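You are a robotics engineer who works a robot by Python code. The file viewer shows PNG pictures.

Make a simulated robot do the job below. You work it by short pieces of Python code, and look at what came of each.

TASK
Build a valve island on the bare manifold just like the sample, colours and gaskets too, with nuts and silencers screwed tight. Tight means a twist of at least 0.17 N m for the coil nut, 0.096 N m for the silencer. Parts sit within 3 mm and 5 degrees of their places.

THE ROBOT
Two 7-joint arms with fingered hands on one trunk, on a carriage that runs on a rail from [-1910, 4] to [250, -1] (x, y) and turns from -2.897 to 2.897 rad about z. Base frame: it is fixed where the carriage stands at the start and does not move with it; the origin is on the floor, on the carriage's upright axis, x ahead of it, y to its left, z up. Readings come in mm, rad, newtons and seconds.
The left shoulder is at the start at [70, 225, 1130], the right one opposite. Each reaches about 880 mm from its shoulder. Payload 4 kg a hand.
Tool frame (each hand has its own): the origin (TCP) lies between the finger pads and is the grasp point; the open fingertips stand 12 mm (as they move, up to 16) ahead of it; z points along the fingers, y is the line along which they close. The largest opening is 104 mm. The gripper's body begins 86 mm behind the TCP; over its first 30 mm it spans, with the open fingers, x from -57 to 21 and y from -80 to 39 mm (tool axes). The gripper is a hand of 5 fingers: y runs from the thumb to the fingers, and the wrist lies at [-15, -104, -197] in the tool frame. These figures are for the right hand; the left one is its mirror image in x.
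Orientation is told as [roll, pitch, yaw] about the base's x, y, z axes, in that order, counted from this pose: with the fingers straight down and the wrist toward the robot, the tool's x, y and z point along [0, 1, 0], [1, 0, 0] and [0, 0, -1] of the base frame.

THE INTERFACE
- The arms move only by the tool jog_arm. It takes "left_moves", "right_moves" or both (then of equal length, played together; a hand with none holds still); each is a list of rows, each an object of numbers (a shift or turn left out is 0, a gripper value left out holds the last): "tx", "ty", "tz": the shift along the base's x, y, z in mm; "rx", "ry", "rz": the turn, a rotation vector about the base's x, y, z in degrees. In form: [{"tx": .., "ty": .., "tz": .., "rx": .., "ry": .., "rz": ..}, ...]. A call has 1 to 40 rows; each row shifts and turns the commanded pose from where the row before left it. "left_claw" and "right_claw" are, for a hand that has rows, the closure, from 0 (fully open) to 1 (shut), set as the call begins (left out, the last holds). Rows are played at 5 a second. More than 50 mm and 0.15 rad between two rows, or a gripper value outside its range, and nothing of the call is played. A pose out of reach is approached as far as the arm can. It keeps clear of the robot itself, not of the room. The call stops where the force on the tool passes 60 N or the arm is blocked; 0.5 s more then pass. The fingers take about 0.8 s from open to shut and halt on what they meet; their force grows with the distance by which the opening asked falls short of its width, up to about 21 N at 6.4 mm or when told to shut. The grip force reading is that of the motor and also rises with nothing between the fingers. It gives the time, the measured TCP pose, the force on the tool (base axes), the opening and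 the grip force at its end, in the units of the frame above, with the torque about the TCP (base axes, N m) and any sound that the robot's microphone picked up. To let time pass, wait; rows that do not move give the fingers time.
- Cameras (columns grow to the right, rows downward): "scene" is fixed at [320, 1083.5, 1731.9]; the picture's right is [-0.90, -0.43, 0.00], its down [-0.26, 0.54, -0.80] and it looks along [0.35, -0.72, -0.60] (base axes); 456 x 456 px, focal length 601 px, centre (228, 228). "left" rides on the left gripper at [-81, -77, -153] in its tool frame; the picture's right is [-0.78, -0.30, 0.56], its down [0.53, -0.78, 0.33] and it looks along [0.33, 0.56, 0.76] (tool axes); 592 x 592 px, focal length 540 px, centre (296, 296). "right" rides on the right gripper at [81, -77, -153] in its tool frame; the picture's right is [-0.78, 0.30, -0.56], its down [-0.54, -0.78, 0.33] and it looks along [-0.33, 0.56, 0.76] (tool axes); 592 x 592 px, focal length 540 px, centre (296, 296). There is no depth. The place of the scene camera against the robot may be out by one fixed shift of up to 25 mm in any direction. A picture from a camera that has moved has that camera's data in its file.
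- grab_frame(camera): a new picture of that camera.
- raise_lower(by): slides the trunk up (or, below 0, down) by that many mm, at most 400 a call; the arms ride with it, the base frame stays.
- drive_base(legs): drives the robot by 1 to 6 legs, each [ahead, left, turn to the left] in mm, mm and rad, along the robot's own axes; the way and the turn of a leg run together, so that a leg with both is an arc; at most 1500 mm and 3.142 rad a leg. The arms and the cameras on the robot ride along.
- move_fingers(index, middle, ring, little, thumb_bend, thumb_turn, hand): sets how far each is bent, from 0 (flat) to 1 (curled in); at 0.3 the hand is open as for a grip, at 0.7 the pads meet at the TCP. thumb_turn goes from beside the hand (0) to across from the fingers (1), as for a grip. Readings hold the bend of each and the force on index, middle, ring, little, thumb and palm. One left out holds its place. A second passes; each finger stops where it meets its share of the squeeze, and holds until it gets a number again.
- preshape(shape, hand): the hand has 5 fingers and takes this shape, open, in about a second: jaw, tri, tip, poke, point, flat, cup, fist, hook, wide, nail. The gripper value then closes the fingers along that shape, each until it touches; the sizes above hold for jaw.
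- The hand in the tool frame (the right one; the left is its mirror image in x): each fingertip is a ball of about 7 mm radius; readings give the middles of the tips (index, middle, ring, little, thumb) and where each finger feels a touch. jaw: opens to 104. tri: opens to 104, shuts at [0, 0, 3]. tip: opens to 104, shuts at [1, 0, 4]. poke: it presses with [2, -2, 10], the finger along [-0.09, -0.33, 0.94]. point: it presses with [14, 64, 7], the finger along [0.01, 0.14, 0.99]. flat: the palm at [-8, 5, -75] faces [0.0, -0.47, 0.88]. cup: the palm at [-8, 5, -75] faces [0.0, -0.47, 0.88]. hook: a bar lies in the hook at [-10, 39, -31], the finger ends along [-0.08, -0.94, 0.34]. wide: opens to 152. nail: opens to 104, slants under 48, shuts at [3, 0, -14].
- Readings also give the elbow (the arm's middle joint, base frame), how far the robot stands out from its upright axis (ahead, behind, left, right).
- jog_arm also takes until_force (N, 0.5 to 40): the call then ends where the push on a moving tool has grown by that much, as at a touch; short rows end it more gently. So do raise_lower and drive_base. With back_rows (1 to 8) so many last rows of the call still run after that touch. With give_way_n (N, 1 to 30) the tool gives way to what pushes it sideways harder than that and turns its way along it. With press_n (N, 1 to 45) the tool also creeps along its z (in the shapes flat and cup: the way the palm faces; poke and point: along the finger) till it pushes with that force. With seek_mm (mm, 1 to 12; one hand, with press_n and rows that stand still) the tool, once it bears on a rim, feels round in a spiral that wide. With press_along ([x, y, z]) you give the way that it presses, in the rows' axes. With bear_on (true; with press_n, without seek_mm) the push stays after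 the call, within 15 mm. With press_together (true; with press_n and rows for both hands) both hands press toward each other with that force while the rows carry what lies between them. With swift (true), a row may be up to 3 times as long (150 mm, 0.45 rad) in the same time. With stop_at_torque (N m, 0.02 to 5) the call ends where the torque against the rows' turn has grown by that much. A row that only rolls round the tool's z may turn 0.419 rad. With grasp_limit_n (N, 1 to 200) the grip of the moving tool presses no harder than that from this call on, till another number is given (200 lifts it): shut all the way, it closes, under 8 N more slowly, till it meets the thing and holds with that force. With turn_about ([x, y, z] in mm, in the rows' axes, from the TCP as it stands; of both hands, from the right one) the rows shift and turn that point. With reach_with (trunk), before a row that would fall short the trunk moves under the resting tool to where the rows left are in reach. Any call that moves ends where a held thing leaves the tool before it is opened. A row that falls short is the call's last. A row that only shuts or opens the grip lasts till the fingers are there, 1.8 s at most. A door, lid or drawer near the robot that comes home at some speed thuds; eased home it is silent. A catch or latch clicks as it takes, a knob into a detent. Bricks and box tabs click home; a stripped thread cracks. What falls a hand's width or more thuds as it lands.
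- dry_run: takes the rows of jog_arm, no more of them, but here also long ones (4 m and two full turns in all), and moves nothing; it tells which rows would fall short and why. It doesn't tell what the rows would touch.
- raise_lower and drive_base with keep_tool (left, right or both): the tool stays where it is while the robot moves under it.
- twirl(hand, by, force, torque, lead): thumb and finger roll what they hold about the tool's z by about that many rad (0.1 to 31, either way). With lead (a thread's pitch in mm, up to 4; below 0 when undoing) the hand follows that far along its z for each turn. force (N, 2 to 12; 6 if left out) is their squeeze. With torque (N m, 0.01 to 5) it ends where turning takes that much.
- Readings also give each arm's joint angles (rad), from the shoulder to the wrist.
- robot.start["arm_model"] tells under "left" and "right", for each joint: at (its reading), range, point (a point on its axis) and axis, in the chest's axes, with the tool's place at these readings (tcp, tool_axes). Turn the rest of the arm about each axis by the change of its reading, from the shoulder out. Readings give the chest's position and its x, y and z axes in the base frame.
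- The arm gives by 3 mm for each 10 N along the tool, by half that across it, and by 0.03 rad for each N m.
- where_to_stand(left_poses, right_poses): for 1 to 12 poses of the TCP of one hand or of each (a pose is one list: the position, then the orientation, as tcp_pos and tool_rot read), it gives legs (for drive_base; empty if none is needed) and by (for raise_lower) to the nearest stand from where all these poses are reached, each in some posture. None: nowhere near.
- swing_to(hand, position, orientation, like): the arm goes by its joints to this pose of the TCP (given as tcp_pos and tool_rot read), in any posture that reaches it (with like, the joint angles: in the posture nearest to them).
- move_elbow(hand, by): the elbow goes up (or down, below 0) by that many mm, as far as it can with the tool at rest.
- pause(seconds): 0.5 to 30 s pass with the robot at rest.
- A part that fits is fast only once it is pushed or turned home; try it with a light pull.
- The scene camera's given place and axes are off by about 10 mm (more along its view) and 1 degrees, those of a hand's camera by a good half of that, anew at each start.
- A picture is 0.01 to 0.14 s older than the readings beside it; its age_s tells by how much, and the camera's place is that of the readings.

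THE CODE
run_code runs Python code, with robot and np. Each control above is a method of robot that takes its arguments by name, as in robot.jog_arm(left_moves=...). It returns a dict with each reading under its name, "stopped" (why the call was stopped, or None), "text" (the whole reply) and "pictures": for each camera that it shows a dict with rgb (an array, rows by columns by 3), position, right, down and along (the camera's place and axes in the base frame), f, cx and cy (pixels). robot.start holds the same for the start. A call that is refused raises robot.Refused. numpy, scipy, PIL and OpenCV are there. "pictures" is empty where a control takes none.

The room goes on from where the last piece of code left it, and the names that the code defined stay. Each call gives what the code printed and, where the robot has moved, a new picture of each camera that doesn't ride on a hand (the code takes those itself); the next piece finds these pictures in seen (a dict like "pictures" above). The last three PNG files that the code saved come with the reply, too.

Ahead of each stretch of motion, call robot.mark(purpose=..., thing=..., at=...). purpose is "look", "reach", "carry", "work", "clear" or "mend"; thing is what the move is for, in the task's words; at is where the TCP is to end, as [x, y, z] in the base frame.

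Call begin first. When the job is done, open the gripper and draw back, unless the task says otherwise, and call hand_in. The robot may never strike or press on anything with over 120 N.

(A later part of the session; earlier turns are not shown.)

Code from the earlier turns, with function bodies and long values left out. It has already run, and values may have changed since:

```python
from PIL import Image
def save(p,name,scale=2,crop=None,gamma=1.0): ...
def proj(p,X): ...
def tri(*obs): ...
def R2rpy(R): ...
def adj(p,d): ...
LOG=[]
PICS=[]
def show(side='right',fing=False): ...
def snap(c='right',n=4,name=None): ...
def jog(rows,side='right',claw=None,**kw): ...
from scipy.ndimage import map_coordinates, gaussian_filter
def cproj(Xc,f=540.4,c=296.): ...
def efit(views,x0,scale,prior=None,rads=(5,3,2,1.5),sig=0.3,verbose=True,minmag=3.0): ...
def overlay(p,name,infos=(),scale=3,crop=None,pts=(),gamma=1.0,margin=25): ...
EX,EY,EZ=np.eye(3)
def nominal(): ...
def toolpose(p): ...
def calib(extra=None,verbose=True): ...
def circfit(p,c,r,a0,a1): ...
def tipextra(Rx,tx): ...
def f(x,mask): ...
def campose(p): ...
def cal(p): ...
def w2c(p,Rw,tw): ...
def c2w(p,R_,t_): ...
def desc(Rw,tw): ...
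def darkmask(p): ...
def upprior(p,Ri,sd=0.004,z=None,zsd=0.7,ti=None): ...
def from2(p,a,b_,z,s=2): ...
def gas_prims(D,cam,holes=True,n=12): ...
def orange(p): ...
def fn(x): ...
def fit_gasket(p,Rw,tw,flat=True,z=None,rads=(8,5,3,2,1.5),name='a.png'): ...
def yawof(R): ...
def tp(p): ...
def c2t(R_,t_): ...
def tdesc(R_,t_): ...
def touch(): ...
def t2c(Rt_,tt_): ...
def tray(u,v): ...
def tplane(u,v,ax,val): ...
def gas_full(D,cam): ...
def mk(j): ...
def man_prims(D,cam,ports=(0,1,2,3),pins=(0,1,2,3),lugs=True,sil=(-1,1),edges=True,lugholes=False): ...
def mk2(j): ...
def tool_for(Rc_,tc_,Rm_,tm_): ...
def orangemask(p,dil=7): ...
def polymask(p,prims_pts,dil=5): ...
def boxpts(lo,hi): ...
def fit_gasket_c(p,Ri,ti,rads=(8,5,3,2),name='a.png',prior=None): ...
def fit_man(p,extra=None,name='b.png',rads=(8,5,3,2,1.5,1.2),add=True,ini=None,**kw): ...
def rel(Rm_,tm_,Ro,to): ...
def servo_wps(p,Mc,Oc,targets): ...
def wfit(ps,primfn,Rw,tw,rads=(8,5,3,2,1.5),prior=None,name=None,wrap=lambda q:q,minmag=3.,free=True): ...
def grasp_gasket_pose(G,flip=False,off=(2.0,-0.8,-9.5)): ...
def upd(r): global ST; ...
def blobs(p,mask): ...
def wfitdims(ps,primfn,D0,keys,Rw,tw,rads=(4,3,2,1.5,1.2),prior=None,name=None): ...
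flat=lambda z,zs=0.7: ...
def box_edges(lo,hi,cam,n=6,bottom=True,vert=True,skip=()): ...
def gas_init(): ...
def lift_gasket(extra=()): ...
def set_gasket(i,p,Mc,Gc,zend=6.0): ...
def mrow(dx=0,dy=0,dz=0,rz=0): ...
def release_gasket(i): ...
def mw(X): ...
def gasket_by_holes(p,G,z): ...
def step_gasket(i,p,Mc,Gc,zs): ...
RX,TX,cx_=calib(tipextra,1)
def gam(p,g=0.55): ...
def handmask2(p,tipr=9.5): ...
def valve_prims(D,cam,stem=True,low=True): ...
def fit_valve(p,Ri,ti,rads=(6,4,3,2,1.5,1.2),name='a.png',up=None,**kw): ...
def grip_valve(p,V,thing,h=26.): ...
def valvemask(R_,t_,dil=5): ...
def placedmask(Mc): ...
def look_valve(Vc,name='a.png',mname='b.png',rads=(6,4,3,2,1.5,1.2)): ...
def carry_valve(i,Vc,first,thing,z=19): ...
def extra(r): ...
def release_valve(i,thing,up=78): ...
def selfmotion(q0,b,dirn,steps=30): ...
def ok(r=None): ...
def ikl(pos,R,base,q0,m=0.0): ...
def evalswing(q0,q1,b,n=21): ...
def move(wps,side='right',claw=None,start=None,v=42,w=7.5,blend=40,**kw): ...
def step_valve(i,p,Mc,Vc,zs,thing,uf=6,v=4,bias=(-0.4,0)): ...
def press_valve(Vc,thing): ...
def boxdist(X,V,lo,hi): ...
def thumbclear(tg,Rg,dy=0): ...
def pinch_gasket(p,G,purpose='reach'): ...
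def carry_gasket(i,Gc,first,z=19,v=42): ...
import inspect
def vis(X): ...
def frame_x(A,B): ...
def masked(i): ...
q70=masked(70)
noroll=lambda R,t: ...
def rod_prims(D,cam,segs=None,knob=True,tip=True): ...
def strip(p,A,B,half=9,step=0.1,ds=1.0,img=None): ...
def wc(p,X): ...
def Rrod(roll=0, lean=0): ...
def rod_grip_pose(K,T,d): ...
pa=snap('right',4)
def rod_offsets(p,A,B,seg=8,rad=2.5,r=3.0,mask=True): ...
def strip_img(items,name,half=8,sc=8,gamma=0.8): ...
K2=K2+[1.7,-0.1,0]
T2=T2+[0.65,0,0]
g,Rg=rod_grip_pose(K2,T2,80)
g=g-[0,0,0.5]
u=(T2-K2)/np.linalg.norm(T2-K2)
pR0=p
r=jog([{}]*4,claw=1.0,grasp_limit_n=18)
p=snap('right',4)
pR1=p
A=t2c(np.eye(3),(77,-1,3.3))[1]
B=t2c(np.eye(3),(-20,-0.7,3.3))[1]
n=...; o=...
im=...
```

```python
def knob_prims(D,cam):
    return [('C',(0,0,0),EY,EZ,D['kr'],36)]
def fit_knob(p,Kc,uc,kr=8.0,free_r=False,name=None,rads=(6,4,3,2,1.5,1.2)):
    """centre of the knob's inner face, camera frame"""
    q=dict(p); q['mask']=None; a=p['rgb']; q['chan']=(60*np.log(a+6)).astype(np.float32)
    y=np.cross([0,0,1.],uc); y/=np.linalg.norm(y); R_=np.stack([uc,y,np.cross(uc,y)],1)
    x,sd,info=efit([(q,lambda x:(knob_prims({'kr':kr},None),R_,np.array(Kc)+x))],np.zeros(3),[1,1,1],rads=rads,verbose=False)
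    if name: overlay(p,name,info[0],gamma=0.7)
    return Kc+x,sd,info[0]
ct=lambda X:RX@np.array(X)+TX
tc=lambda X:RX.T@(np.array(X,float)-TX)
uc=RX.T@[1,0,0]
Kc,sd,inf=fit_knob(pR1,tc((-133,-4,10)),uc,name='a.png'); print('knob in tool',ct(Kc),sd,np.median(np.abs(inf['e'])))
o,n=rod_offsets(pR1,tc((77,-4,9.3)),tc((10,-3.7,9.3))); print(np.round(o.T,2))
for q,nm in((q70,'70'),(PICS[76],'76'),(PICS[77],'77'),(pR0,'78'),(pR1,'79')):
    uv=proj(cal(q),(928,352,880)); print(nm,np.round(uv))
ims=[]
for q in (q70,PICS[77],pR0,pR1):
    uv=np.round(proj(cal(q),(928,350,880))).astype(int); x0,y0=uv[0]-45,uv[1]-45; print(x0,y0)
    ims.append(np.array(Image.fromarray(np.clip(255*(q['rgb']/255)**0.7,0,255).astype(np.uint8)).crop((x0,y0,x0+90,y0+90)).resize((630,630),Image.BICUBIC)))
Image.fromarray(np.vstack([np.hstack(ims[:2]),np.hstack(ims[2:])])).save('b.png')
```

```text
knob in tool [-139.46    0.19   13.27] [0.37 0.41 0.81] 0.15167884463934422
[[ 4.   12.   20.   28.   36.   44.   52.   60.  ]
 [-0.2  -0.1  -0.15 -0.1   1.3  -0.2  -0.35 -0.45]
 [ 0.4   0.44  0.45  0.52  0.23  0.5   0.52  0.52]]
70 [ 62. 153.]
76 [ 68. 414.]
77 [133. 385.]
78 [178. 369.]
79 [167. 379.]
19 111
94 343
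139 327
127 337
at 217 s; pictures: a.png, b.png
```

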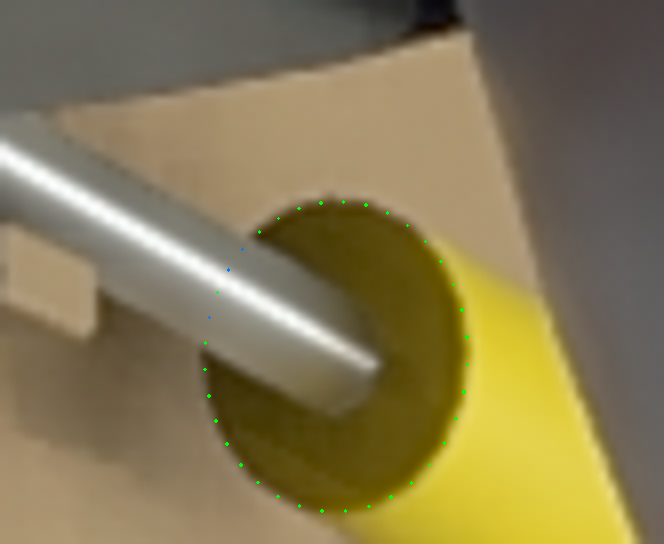

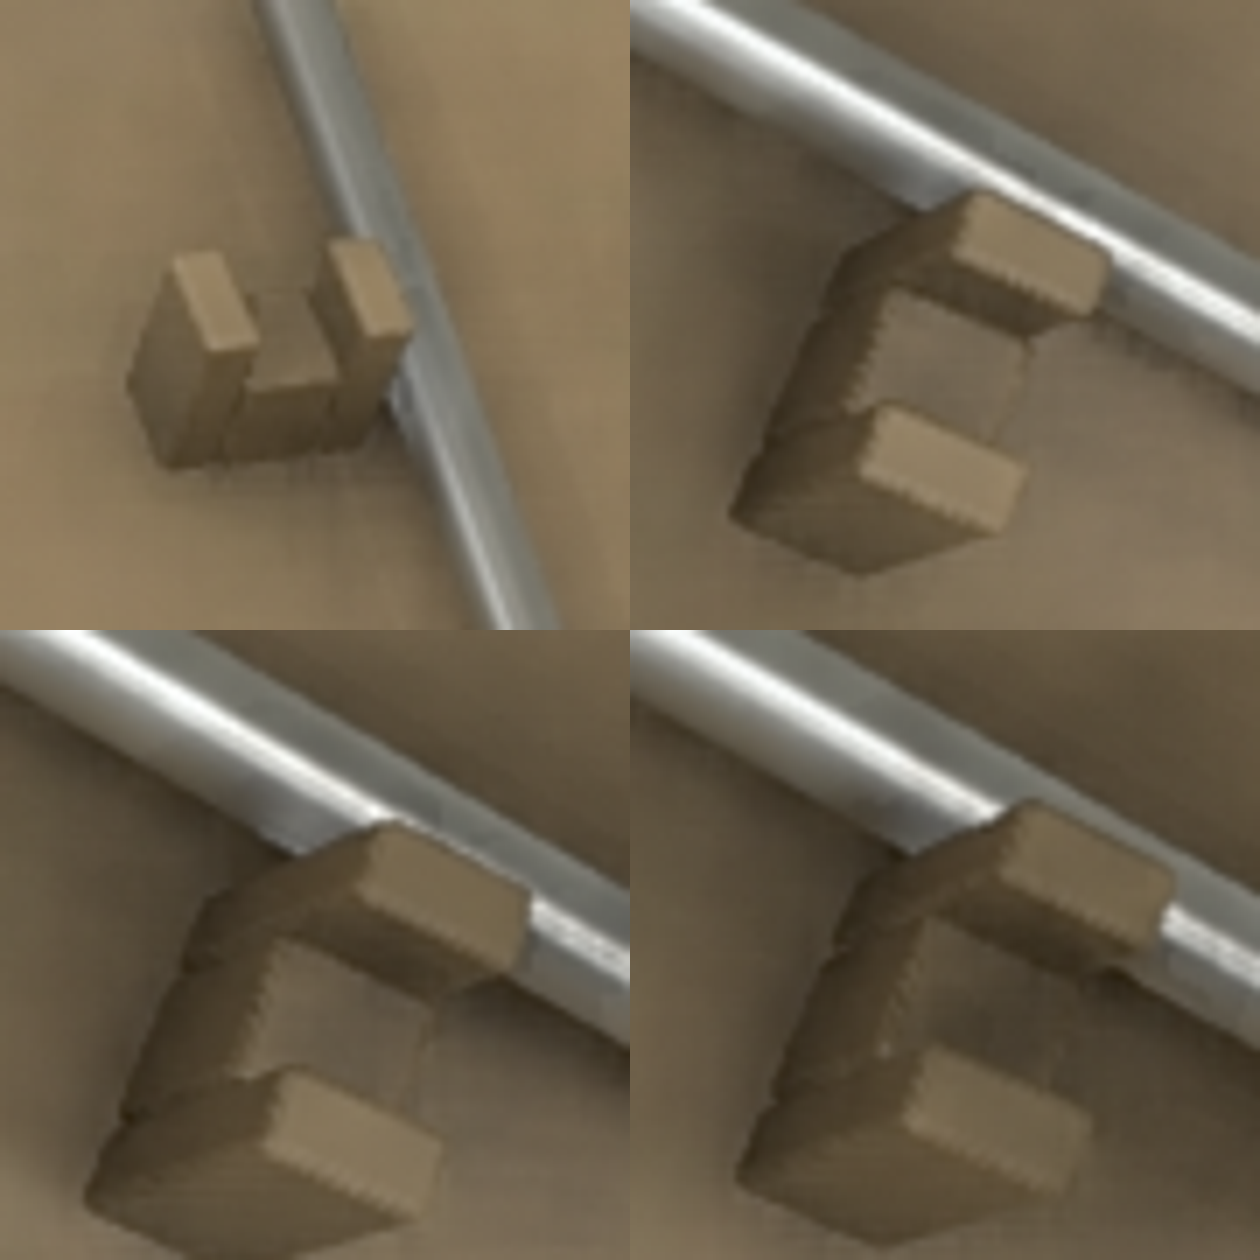

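```python
O={70:((19,111),dict(A=(175,258),B=(220,252),C=(208,352),D=(255,347),E=(127,385),F=(170,468))),
   77:((94,343),dict(A=(230,463),B=(257,402),C=(372,533),D=(400,470),E=(100,515),F=(230,576))),
   78:((139,327),dict(A=(260,508),B=(290,436),C=(417,590),D=(445,515),E=(85,567))),
   79:((127,337),dict(A=(270,488),B=(297,417),C=(437,568),D=(465,493),E=(105,545),F=(257,618)))}
for k in 'ABCDEF':
    obs=[(cal(PICS[i]),o[0]+d[k][0]/7,o[1]+d[k][1]/7) for i,(o,d) in O.items() if k in d]
    print(k,tri(*obs))
print(toolpose(pR0)[1],toolpose(pR1)[1])
print('knob world',c2w(pR1,np.eye(3),Kc)[1])
for L in LOG:
    if L.get('right_touch') and 25<L['t']<160 and L['right_tcp_pos'][2]<872: print(L['t'],L['right_tcp_pos'],L['right_contact_force'],L['right_fingertips'][0],L['right_fingertips'][4],L['right_touch'],L['right_gripper_force'])
```

```text
A (array([917.8 , 351.91, 886.42]), [0.2, 0.8, 0.5, 0.5])
B (array([920.83, 351.94, 886.66]), [0.1, 0.8, 0.5, 0.5])
C (array([917.45, 344.37, 886.64]), [0.3, 0.9, 0.4, 0.8])
D (array([920.68, 344.33, 886.76]), [0.3, 0.8, 0.4, 0.9])
E (array([917.82, 351.87, 869.24]), [0.3, 0.8, 0.4, 0.7])
F (array([917.82, 344.66, 869.66]), [0.1, 0.9, 0.8])
[933.21 305.15 882.  ] [935.43 305.09 887.82]
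knob world [923.43 165.59 883.18]
28.7 [724.9, 35.2, 860.9] [0.3, 0.1, 4.1] [0.7, 28.6, -14.0] [0.9, -29.9, -14.8] [[4.8, 25.1, -7.1], None, None, None, [-1.9, -23.9, -6.9]] 0.3
29.9 [723.9, 34.4, 859.2] [-0.3, 0.3, 2.1] [3.8, 15.4, -14.4] [1.3, -28.6, -14.8] [[5.4, 13.5, -7.3], None, None, None, [-3.5, -21.6, -6.3]] 4.9
31.0 [723.2, 33.0, 862.1] [-0.1, -0.7, 2.9] [2.0, 18.0, -14.0] [2.5, -23.9, -13.6] [[1.0, 12.8, -8.1], None, None, None, [-1.2, -19.4, -7.1]] 5.8
49.7 [686.1, 315.3, 866.5] [0.5, -1.6, 2.9] [2.9, 15.1, -13.9] [2.1, -26.1, -13.8] [[2.8, 9.9, -13.1], None, None, None, [-1.7, -21.8, -6.4]] 5.1
56.5 [738.1, 112.3, 861.2] [-0.1, -0.8, 4.2] [1.4, 29.1, -14.2] [1.3, -30.5, -14.7] [[5.1, 25.0, -6.7], None, None, None, [-3.2, -24.7, -6.9]] 0.0
58.1 [738.2, 112.3, 861.0] [-1.2, -1.3, 4.2] [3.2, 14.7, -13.4] [0.7, -28.2, -15.0] [[0.7, 11.2, -7.5], None, None, None, [-1.7, -23.6, -6.9]] 5.9
77.4 [698.9, 548.4, 854.7] [0.5, -0.1, 2.6] [0.6, 28.6, -14.0] [1.6, -30.2, -15.3] [[4.4, 24.6, -7.2], None, None, None, [-2.0, -24.0, -6.9]] 0.1
79.0 [699.0, 547.5, 853.1] [2.2, -1.3, 4.8] [3.1, 16.2, -13.8] [2.0, -26.3, -14.5] [[0.1, 11.8, -7.8], None, None, None, [-1.1, -21.3, -6.8]] 6.6
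155.3 [844.5, 215.4, 860.6] [-1.5, 0.5, 4.0] [0.9, 28.9, -14.6] [1.0, -28.6, -14.1] [[5.9, 24.6, -6.6], None, None, None, [-2.7, -23.4, -7.2]] 0.1
156.9 [844.5, 215.5, 860.6] [-0.8, 0.0, 3.6] [3.2, 14.7, -14.0] [1.2, -28.2, -15.1] [[1.5, 10.9, -7.8], None, None, None, [-1.2, -22.4, -8.3]] 5.9
157.8 [843.1, 212.7, 862.1] [1.2, -1.9, 5.1] [3.3, 17.3, -13.9] [2.3, -25.3, -15.4] [[0.0, 11.4, -7.8], None, None, None, [-2.0, -20.6, -7.7]] 5.5
at 217 s; pictures: none, as the robot has not moved
```

```python
T2=np.array([939.0,384.4,872.1]); K2=np.array([921.0,172.3,884.0])
def rod_grip_pose(K,T,d,off=(2.0,-0.5,-11.5)):
    u=(T-K)/np.linalg.norm(T-K); y=np.cross(u,[0,0,1.]); y/=np.linalg.norm(y); R=np.stack([u,y,np.cross(u,y)],1)
    return T-d*u-R@np.array(off),R
g,Rg=rod_grip_pose(K2,T2,84); print(g,np.degrees(R2rpy(Rg)))
robot.mark(purpose='mend',thing='tie rod',at=[float(v) for v in g])
r=jog([{'tz':7},{'tz':7}],claw=0.8); show()
upd(robot.preshape(shape='nail',hand='right')); show(fing=True)
r=jog([{}]*2,claw=0.8); show(fing=True)
p=snap('right',4); p['mask']=darkmask(p); save(p,'r.png',2)
u=(T2-K2)/np.linalg.norm(T2-K2)
o,n=rod_offsets(p,wc(p,T2-3*u),wc(p,T2-100*u)); print(np.round(o.T,2))
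```

```text
[932.18 298.16 865.42] [-3.2   0.   -4.85]
t=217.5 stop=None pos=[933.7, 305.4, 895.3] rpy=[-3.72, 0.06, -4.81] F=[-0.5, -0.4, -0.1] T=[-0.02, -0.05, -0.02] w=19.8 gf=0.0
t=218.4 stop=None pos=[933.9, 305.4, 895.5] rpy=[-3.72, 0.06, -4.81] F=[-0.9, 0.0, 0.5] T=[0.0, 0.04, 0.0] w=97.1 gf=0.0
  tips=[[1.0, 56.9, 2.7], [-9.0, -3.5, -42.9], [-24.2, -8.0, -55.6], [-36.0, -8.7, -62.1], [-0.2, -58.3, 2.8]] ff=[0.1, 0.1, 0.1, 0.0, 0.1, 0.0] bend=[0.31, 0.9, 0.95, 0.97, 0.34, 0.98] q=[0.925, 0.232, -0.473, 1.183, -0.082, -1.735, 1.037] elbow=[696.9, 37.0, 991.5]
t=221.1 stop=None pos=[933.9, 305.4, 895.4] rpy=[-3.72, 0.06, -4.81] F=[0.5, -0.1, 0.4] T=[0.03, -0.02, 0.02] w=20.2 gf=0.0
  tips=[[3.0, 16.9, -14.3], [-9.0, -3.4, -47.1], [-24.2, -8.0, -55.6], [-36.0, -8.7, -62.1], [1.9, -18.0, -15.5]] ff=[0.0, 0.0, 0.1, 0.1, 0.1, 0.0] bend=[0.72, 0.93, 0.95, 0.97, 0.5, 1.0] q=[0.923, 0.232, -0.473, 1.183, -0.082, -1.733, 1.037] elbow=[696.9, 37.0, 991.5]
[[ 4.   12.   20.   28.   36.   44.   52.   60.   68.   76.  ]
 [-0.25 -0.2  -0.2  -0.25 -0.6  -0.45 -0.5  -0.6  -0.7  -0.75]
 [ 0.41  0.42  0.45  0.46  0.25  0.36  0.49  0.5   0.49  0.5 ]]
at 221 s; pictures: scene, r.png
```

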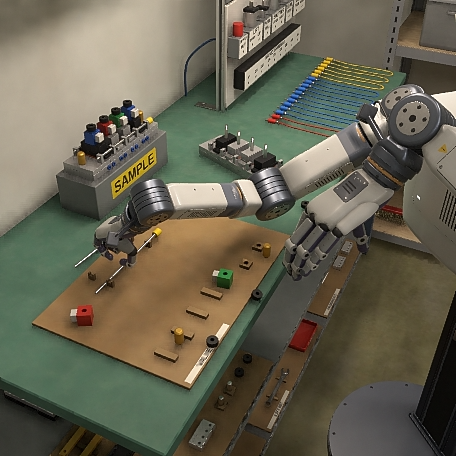

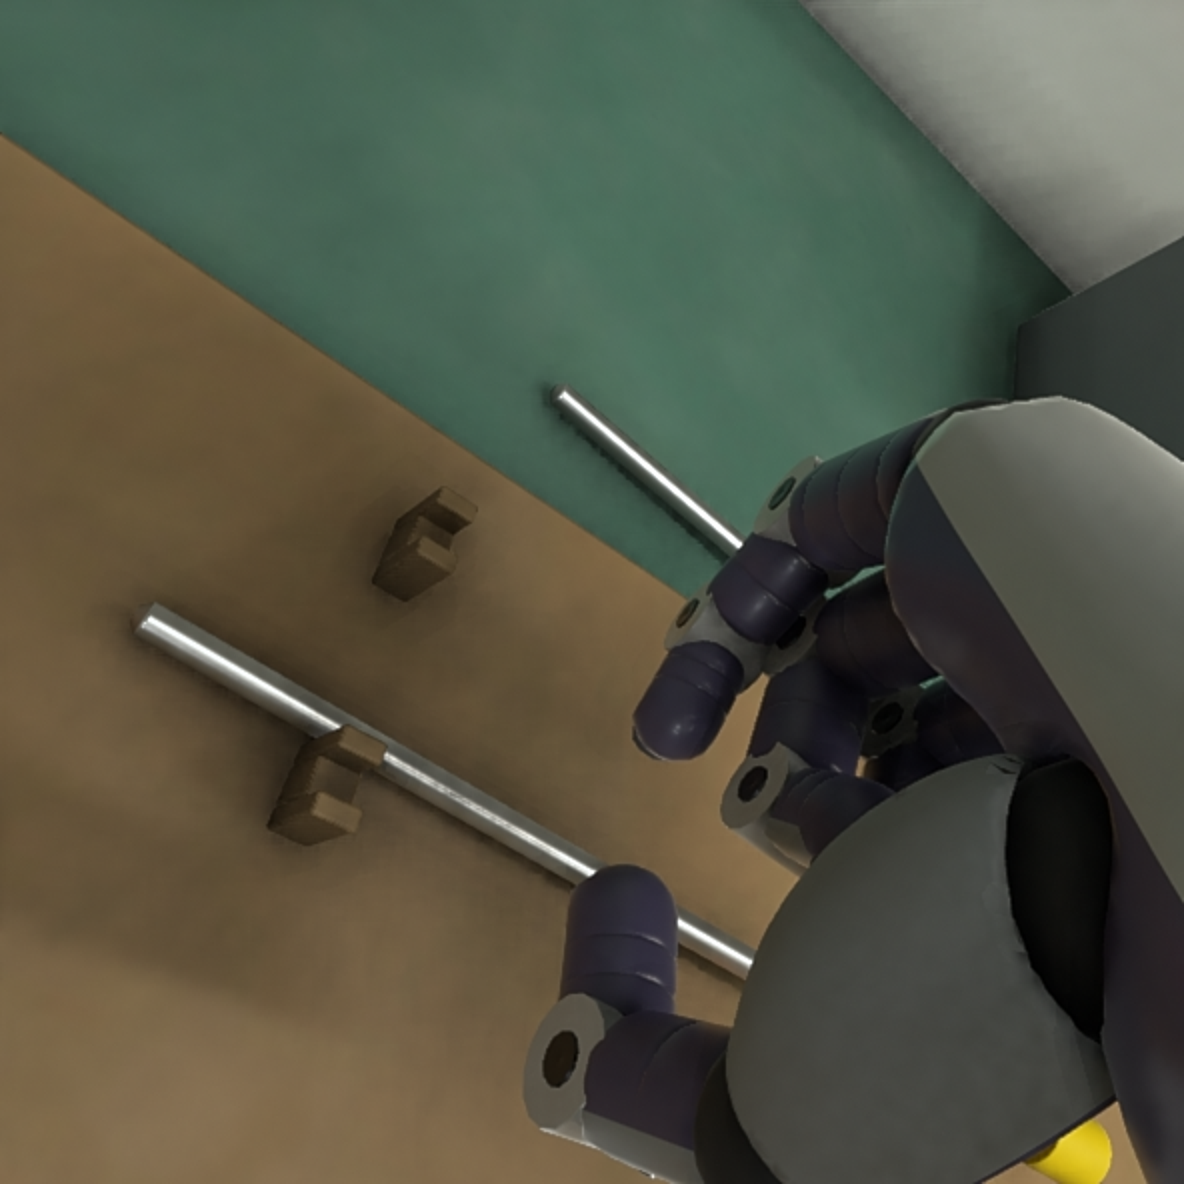

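```python
def rod_edges(p,A,B,seg=6,r=3.0,win=0.7,mode='chroma',mask=True):
    """both outline positions (mm across) per segment; A-B must be close to the axis"""
    S,s,w,n=strip(p,A,B,half=r+2.5,step=0.025,ds=0.25)
    ax=(np.array(B)-A)/np.linalg.norm(np.array(B)-A); out=[]
    for a in np.arange(0,s[-1]-seg+0.3,seg):
        m=(s>=a)&(s<a+seg); uv=cproj(np.array(A)+s[m][:,None]*ax)
        if (uv<8).any() or (uv>584).any(): continue
        if mask and p.get('mask') is not None and p['mask'][uv[:,1].astype(int),uv[:,0].astype(int)].any(): continue
        P_=np.clip(S[m].mean(0),0,255); row=[a+seg/2]
        if mode=='chroma': P_=P_-P_.mean(1,keepdims=True)
        g=np.linalg.norm(gaussian_filter(P_,(6,0),order=(1,0)),axis=1)*40
        for sg in(-1,1):
            k=np.where(np.abs(w-sg*r)<=win)[0]; j=k[np.argmax(g[k])]; kk=np.arange(j-10,j+11); ww=np.clip(g[kk]-0.7*g[j],0,None)
            row+=[(w[kk]*ww).sum()/ww.sum(),g[j]]
        out.append(row)
    return np.array(out),n
def refine_line(p,A,B,**kw):
    A=np.array(A,float);B=np.array(B,float); o,n=rod_offsets(p,A,B,**kw); L=np.linalg.norm(B-A); best=None
    for i in range(len(o)):
        for j in range(i+1,len(o)):
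            c=np.polyfit(o[[i,j],0],o[[i,j],1],1); inl=np.abs(np.polyval(c,o[:,0])-o[:,1])<0.2; sc=o[inl,2].sum()
            if best is None or sc>best[0]: best=(sc,inl)
    c=np.polyfit(o[best[1],0],o[best[1],1],1); return A+n*c[1],B+n*(c[1]+c[0]*L),int(best[1].sum()),len(o)
for q in (PICS[77],pR0,pR1,p):
    A,B,ni,nn=refine_line(q,wc(q,T2-3*u),wc(q,T2-100*u))
    for mode in('chroma','rgb'):
        e,n=rod_edges(q,A,B,mode=mode); print(q['idx'],mode,np.round(e[:,3]-e[:,1],2).tolist())
T1=np.array([1035.5,326.5,866]);K1=np.array([1002.4,117,877]); u1=(T1-K1)/np.linalg.norm(T1-K1)
for q in (PICS[77],pR0,pR1,p):
    A,B,ni,nn=refine_line(q,wc(q,T1-5*u1),wc(q,T1-60*u1),mask=False,rad=4)
    for mode in('chroma','rgb'):
        e,n=rod_edges(q,A,B,mode=mode,mask=False); print(q['idx'],mode,np.round(e[:,3]-e[:,1],2).tolist())
```

```text
77 chroma [5.05, 5.05, 5.08, 5.05, 5.16, 6.73, 6.7, 5.14, 5.08, 5.1, 5.23, 5.18, 6.73, 6.23, 5.18, 5.18]
77 rgb [5.44, 5.51, 5.75, 5.72, 5.87, 5.9, 6.68, 5.93, 5.88, 5.89, 5.92, 5.92, 5.95, 5.96, 5.98, 5.97]
78 chroma [5.06, 5.07, 5.89, 5.88, 5.14, 6.01, 6.24, 6.12, 5.97, 5.93, 5.98, 6.05, 6.02, 6.02, 6.01, 6.0]
78 rgb [5.61, 5.75, 5.87, 5.87, 5.91, 6.06, 6.07, 6.02, 5.98, 5.96, 5.98, 5.97, 6.01, 6.03, 6.02, 6.01]
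79 chroma [5.02, 5.05, 5.06, 5.06, 5.14, 5.37, 5.28, 6.2, 6.17, 6.14]
79 rgb [5.63, 5.75, 5.83, 5.88, 5.98, 6.06, 5.03, 6.06, 6.03, 6.05]
80 chroma [4.99, 5.02, 5.06, 5.08, 5.07, 5.52, 5.26, 5.16, 5.12, 5.13, 5.16, 5.2, 6.38, 5.19]
80 rgb [5.52, 5.68, 5.81, 5.86, 5.93, 5.18, 5.08, 5.96, 5.92, 5.93, 5.95, 5.93, 5.95, 6.03]
77 chroma [6.57, 6.23, 5.86, 6.62, 6.64, 5.71, 6.81, 5.75, 6.72]
77 rgb [4.72, 5.89, 6.02, 5.95, 6.01, 5.91, 5.58, 5.89, 6.7]
78 chroma [5.78, 5.71, 6.07, 5.94, 5.92, 5.88, 7.33, 6.14, 5.81]
78 rgb [6.97, 6.07, 6.02, 6.04, 6.07, 5.72, 6.88, 6.37, 6.59]
79 chroma [5.66, 5.8, 6.2, 5.91, 5.73, 6.06, 6.03, 6.0, 6.08]
79 rgb [5.35, 6.04, 6.04, 6.04, 6.05, 6.05, 6.03, 6.03, 6.12]
80 chroma [6.67, 6.72, 6.72, 6.31, 6.04, 5.79, 5.97, 6.06, 5.56]
80 rgb [5.4, 5.99, 6.02, 6.01, 6.02, 5.91, 5.94, 6.01, 6.07]
at 221 s; pictures: none, as the robot has not moved
```

```python
T2=T2+[0.15,0,0]; K2=K2+[1.8,-0.15,0]
g,Rg=rod_grip_pose(K2,T2,88); print(g)
robot.mark(purpose='reach',thing='tie rod',at=[float(v) for v in g])
move([(g+[0,0,14],Rg),(g,None)],start=tp(p),v=5,blend=3,until_force=3)
p=snap('right',4); p['mask']=darkmask(p); save(p,'r.png',2); touch(); pR0=p
u=(T2-K2)/np.linalg.norm(T2-K2)
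A,B,ni,nn=refine_line(p,wc(p,T2-3*u),wc(p,T2-100*u)); print(ct(A),ct(B),ni,nn,ct(wc(p,T2-100*u)),tp(p)[0])
for nm,X in dict(A=(917.8,351.9,886.6),E=(917.8,351.9,869.4),C=(917.6,344.3,886.6)).items(): print(nm,proj(cal(p),X))
overlay(p,'a.png',pts=[proj(cal(p),X) for X in[(917.8,351.9,886.6),(917.8,351.9,869.4),(917.6,344.3,886.6),T2]],crop=(80,250,280,430),scale=6,gamma=0.7)
```

```text
[932.7  294.13 865.64]
t=223.3 stop=None pos=[930.1, 294.4, 865.2] rpy=[-3.72, 0.06, -4.81] F=[0.7, -0.3, 0.7] T=[0.02, -0.01, 0.01] w=20.3 gf=0.1
   q [0.855, 0.25, -0.468, 1.211, -0.087, -1.695, 1.054] elbow [695.0, 23.9, 973.5] miss [-2.6   0.27 -0.44]
  touch None
[ 87.07  -0.28 -11.34] [ -9.92   0.79 -10.66] 11 12 [ -9.92   1.13 -10.83] [931.13 294.11 866.23]
A [168.9  359.61]
E [141.53 373.03]
C [194.56 373.64]
at 223 s; pictures: scene, r.png, a.png
```

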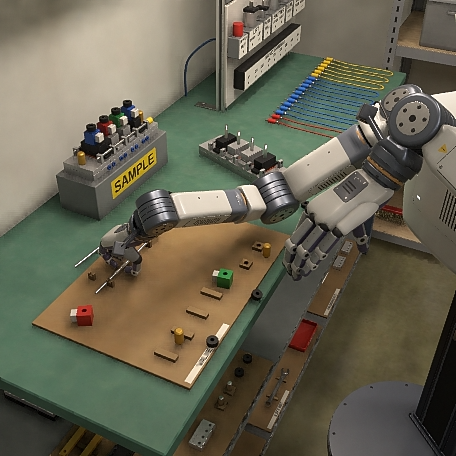

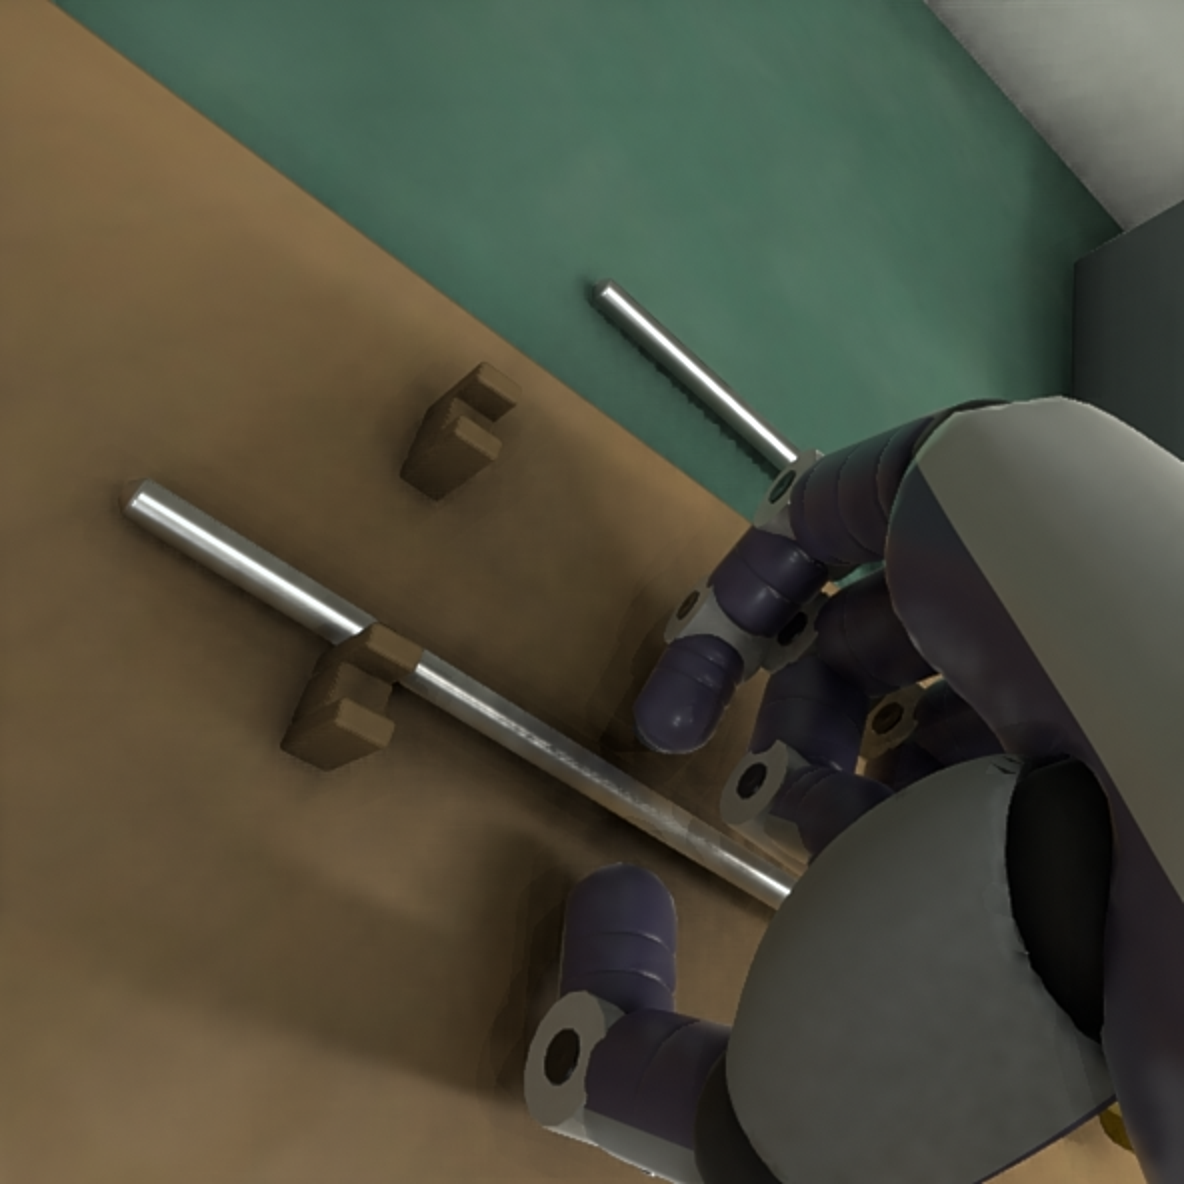

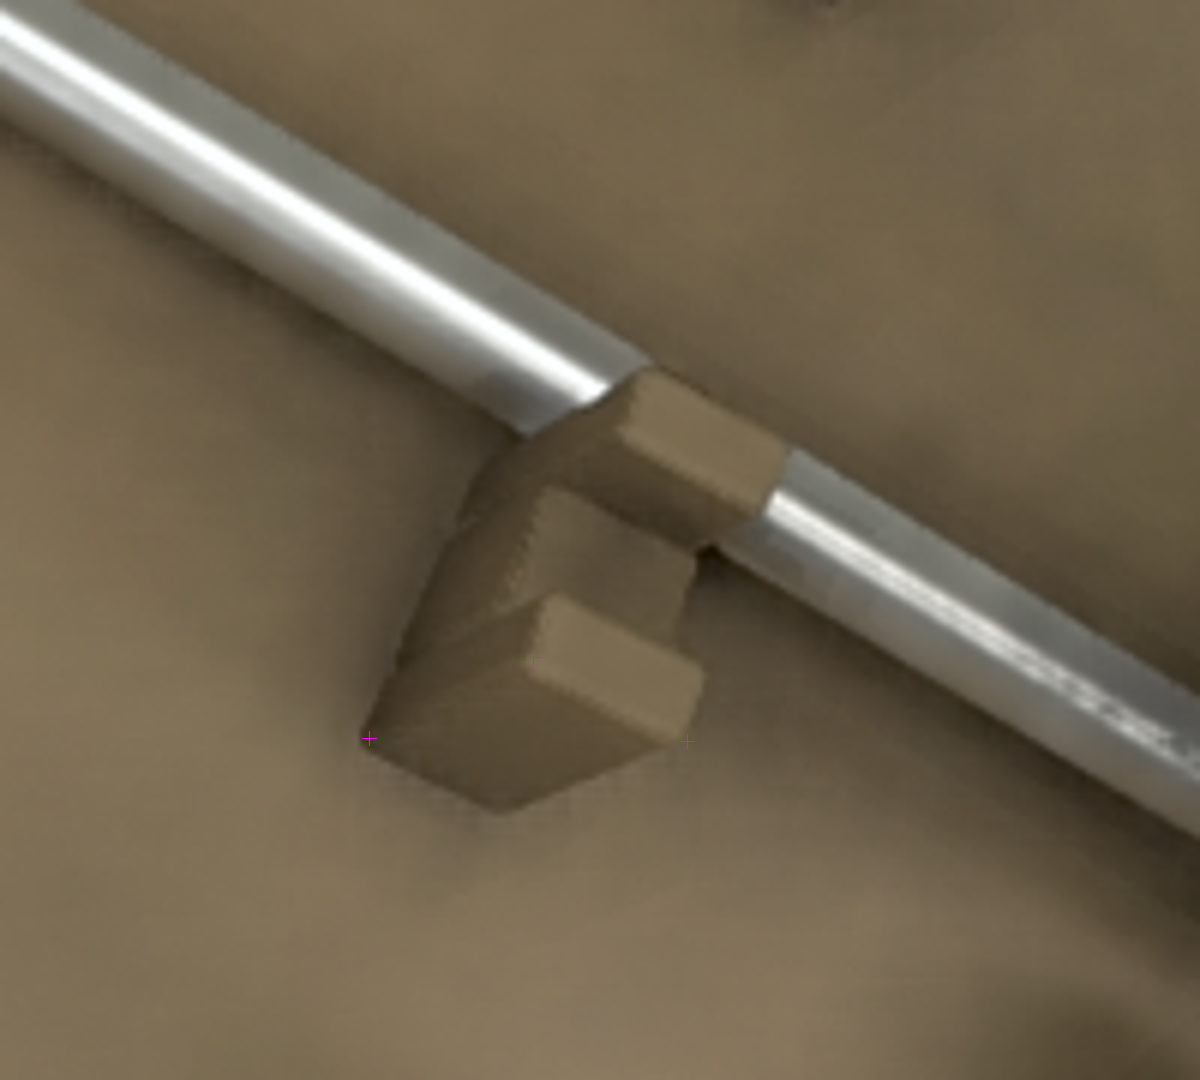

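```python
r=jog([{'tx':0.8,'tz':-1.0},{}]); show()
r=jog([{}]*3,claw=1.0,grasp_limit_n=15); show(fing=True); touch(); extra(r)
p=snap('right',4); p['mask']=darkmask(p); save(p,'r.png',2); pR1=p
A,B,ni,nn=refine_line(p,tc((87,-0.5,-11.5)),tc((10,-0.5,-11.5)),rad=5); print(ct(A),ct(B),ni,nn,tp(p)[0])
save(p,'a.png',6,crop=(260,320,420,480),gamma=0.7)
```

```text
t=223.7 stop=None pos=[932.4, 294.7, 865.1] rpy=[-3.72, 0.06, -4.81] F=[0.4, -0.2, -0.4] T=[-0.02, 0.02, 0.02] w=20.3 gf=0.1
t=225.9 stop=None pos=[935.1, 294.9, 864.9] rpy=[-3.5, 0.0, -4.64] F=[2.6, -1.1, 1.3] T=[0.03, 0.02, -0.05] w=1.8 gf=14.8
  tips=[[4.9, 5.3, -13.4], [-9.3, -4.2, -57.0], [-24.6, -6.6, -63.9], [-36.8, -7.2, -68.6], [3.6, -8.8, -16.8]] ff=[13.7, 0.0, 0.1, 0.1, 9.9, 0.1] bend=[0.76, 0.99, 1.0, 1.0, 1.0, 1.0] q=[0.857, 0.251, -0.466, 1.208, -0.086, -1.688, 1.051] elbow=[689.7, 25.7, 972.3]
  touch [[5.1, 1.4, -11.8], None, None, None, [2.2, -3.7, -11.7]]
  >> []
[ 87.    -1.76 -10.85] [ 10.    -1.56 -10.95] 9 9 [934.34 293.99 864.92]
at 226 s; pictures: scene, r.png, a.png
```

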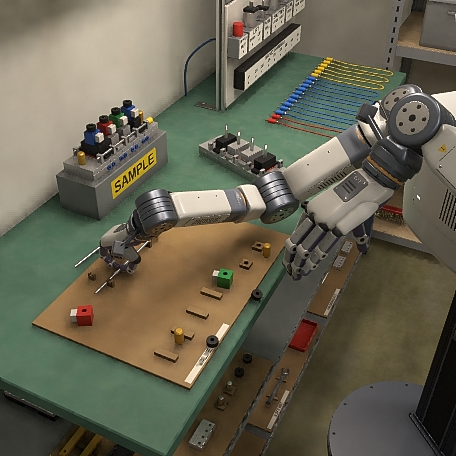

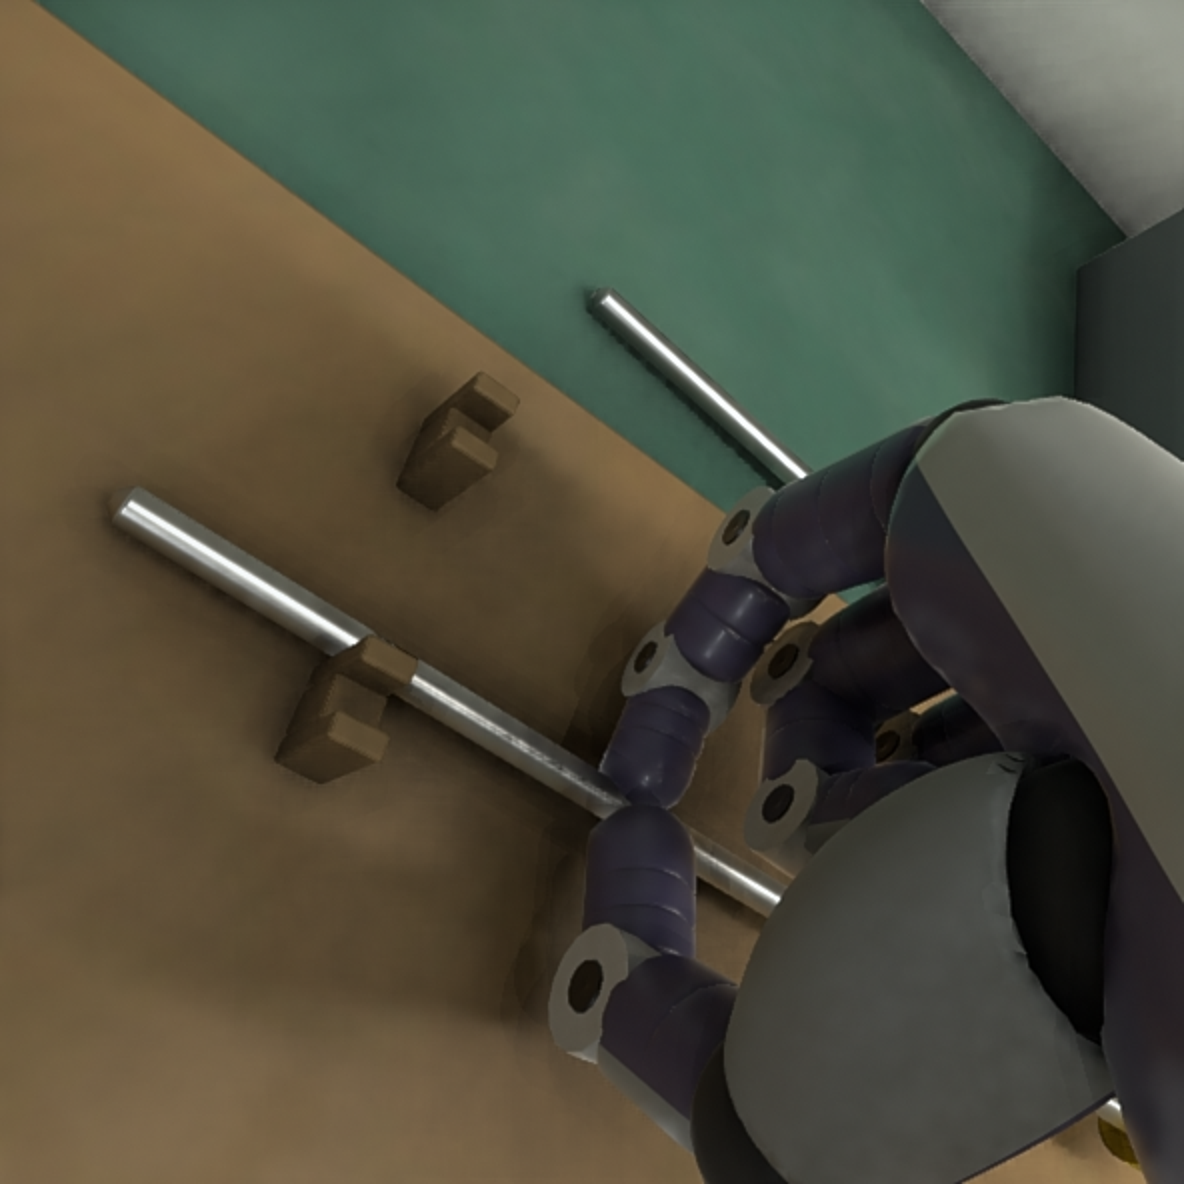

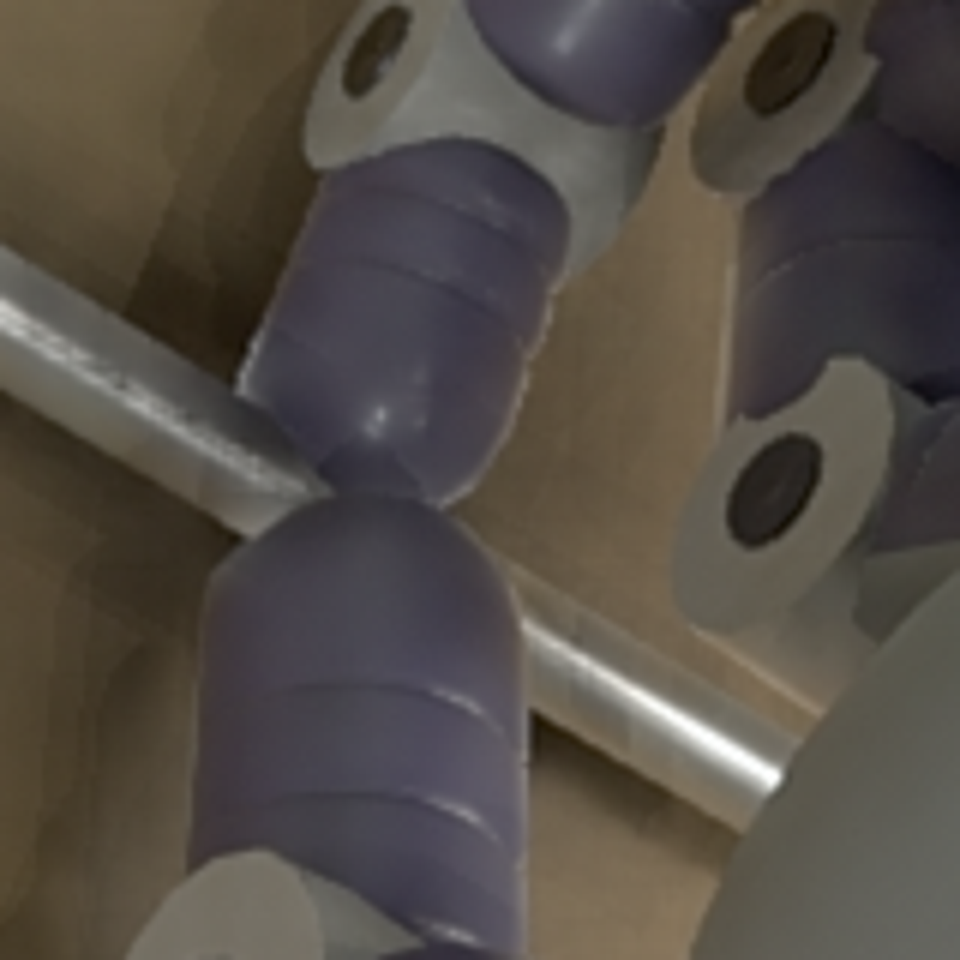

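```python
robot.mark(purpose='carry',thing='tie rod',at=[float(v) for v in mw((195,-36,4))])
r=jog([{'tx':1.5,'tz':2},{'tx':1,'tz':5},{'tz':8},{'tz':8},{'tz':5},{'tz':2}]); show(fing=True); touch(); extra(r)
p=snap('right',4); p['mask']=darkmask(p); save(p,'r.png',2); pR2=p
A,B,ni,nn=refine_line(p,tc((87,-1.7,-11)),tc((20,-1.6,-11)),rad=8); print(ct(A),ct(B),ni,nn,tp(p)[0])
```

```text
t=227.5 stop=None pos=[936.4, 294.0, 895.1] rpy=[-3.61, 0.0, -4.47] F=[0.8, -0.2, -0.4] T=[0.0, -0.01, -0.01] w=0.6 gf=15.3
  tips=[[4.9, 5.3, -13.4], [-9.0, -2.2, -59.5], [-24.8, -3.0, -65.1], [-37.2, -5.5, -71.2], [2.1, -9.1, -16.4]] ff=[14.0, 0.0, 0.0, 0.0, 11.0, 0.0] bend=[0.76, 1.0, 1.0, 1.0, 1.0, 1.0] q=[0.895, 0.255, -0.454, 1.23, -0.079, -1.742, 1.018] elbow=[698.4, 31.0, 981.4]
  touch [[3.0, 0.9, -11.2], None, None, None, [3.0, -4.1, -11.7]]
  >> []
[86.99 -8.59 -7.53] [ 20.    -3.4  -10.09] 7 8 [935.85 293.62 895.34]
at 227 s; pictures: scene, r.png
```

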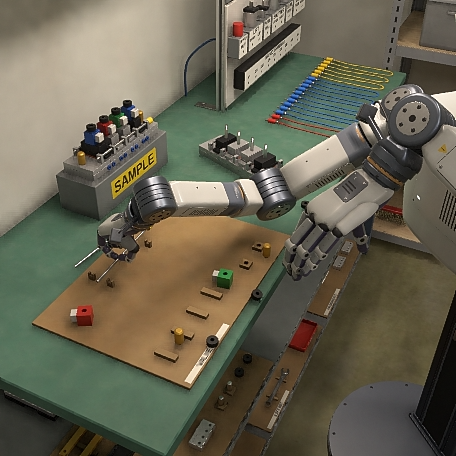

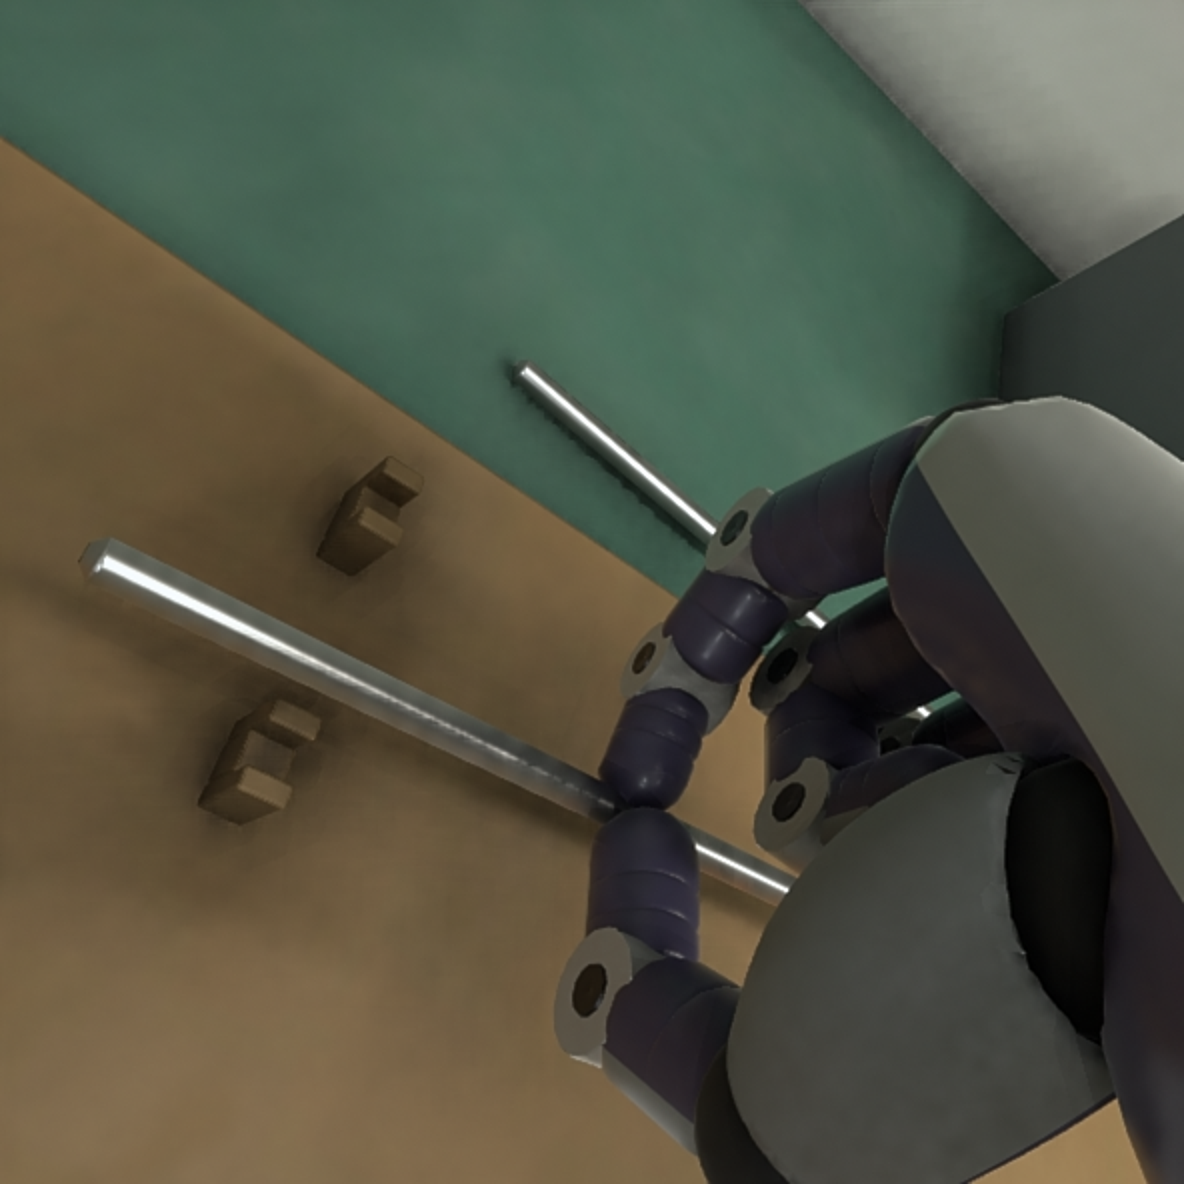

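```python
p8=snap('right',12); p8['mask']=darkmask(p8)
A,B,ni,nn=refine_line(p8,tc((87,-8.6,-7.5)),tc((15,-3.0,-10.3)),rad=2); print(ct(A),ct(B))
e,n=rod_edges(p8,A,B,mode='rgb',seg=5); print(np.round(e[:,3]-e[:,1],2).tolist()); print(np.round(e[:,[2,4]].T))
A1,B1,ni,nn=refine_line(pR1,tc((87,-1.76,-10.85)),tc((15,-1.6,-10.9)),rad=2)
e,n=rod_edges(pR1,A1,B1,mode='rgb',seg=5); print(np.round(e[:,3]-e[:,1],2).tolist())
ex=lambda A,B,a:A+(A-B)/np.linalg.norm(A-B)*a
strip_img([(p8,ex(A,B,9),B),(pR1,ex(A1,B1,9),B1)],'a.png',half=6,sc=14,gamma=0.7)
ps=snap('scene',16); save(ps,'b.png',9,crop=(65,205,185,325))
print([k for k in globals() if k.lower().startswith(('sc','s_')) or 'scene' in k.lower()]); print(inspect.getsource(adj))
```

```text
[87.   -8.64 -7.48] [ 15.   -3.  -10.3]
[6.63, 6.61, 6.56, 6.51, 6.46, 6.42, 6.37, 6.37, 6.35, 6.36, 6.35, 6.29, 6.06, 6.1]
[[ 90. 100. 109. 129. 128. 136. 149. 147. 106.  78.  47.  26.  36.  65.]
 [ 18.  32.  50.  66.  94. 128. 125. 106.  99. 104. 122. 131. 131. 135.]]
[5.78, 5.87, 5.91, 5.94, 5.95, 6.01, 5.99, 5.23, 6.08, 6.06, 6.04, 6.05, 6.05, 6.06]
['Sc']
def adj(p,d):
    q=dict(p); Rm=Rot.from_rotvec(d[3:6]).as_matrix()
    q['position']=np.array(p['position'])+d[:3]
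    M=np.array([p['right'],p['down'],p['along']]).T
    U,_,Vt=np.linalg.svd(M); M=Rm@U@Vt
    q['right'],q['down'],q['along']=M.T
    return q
at 227 s; pictures: a.png, b.png
```

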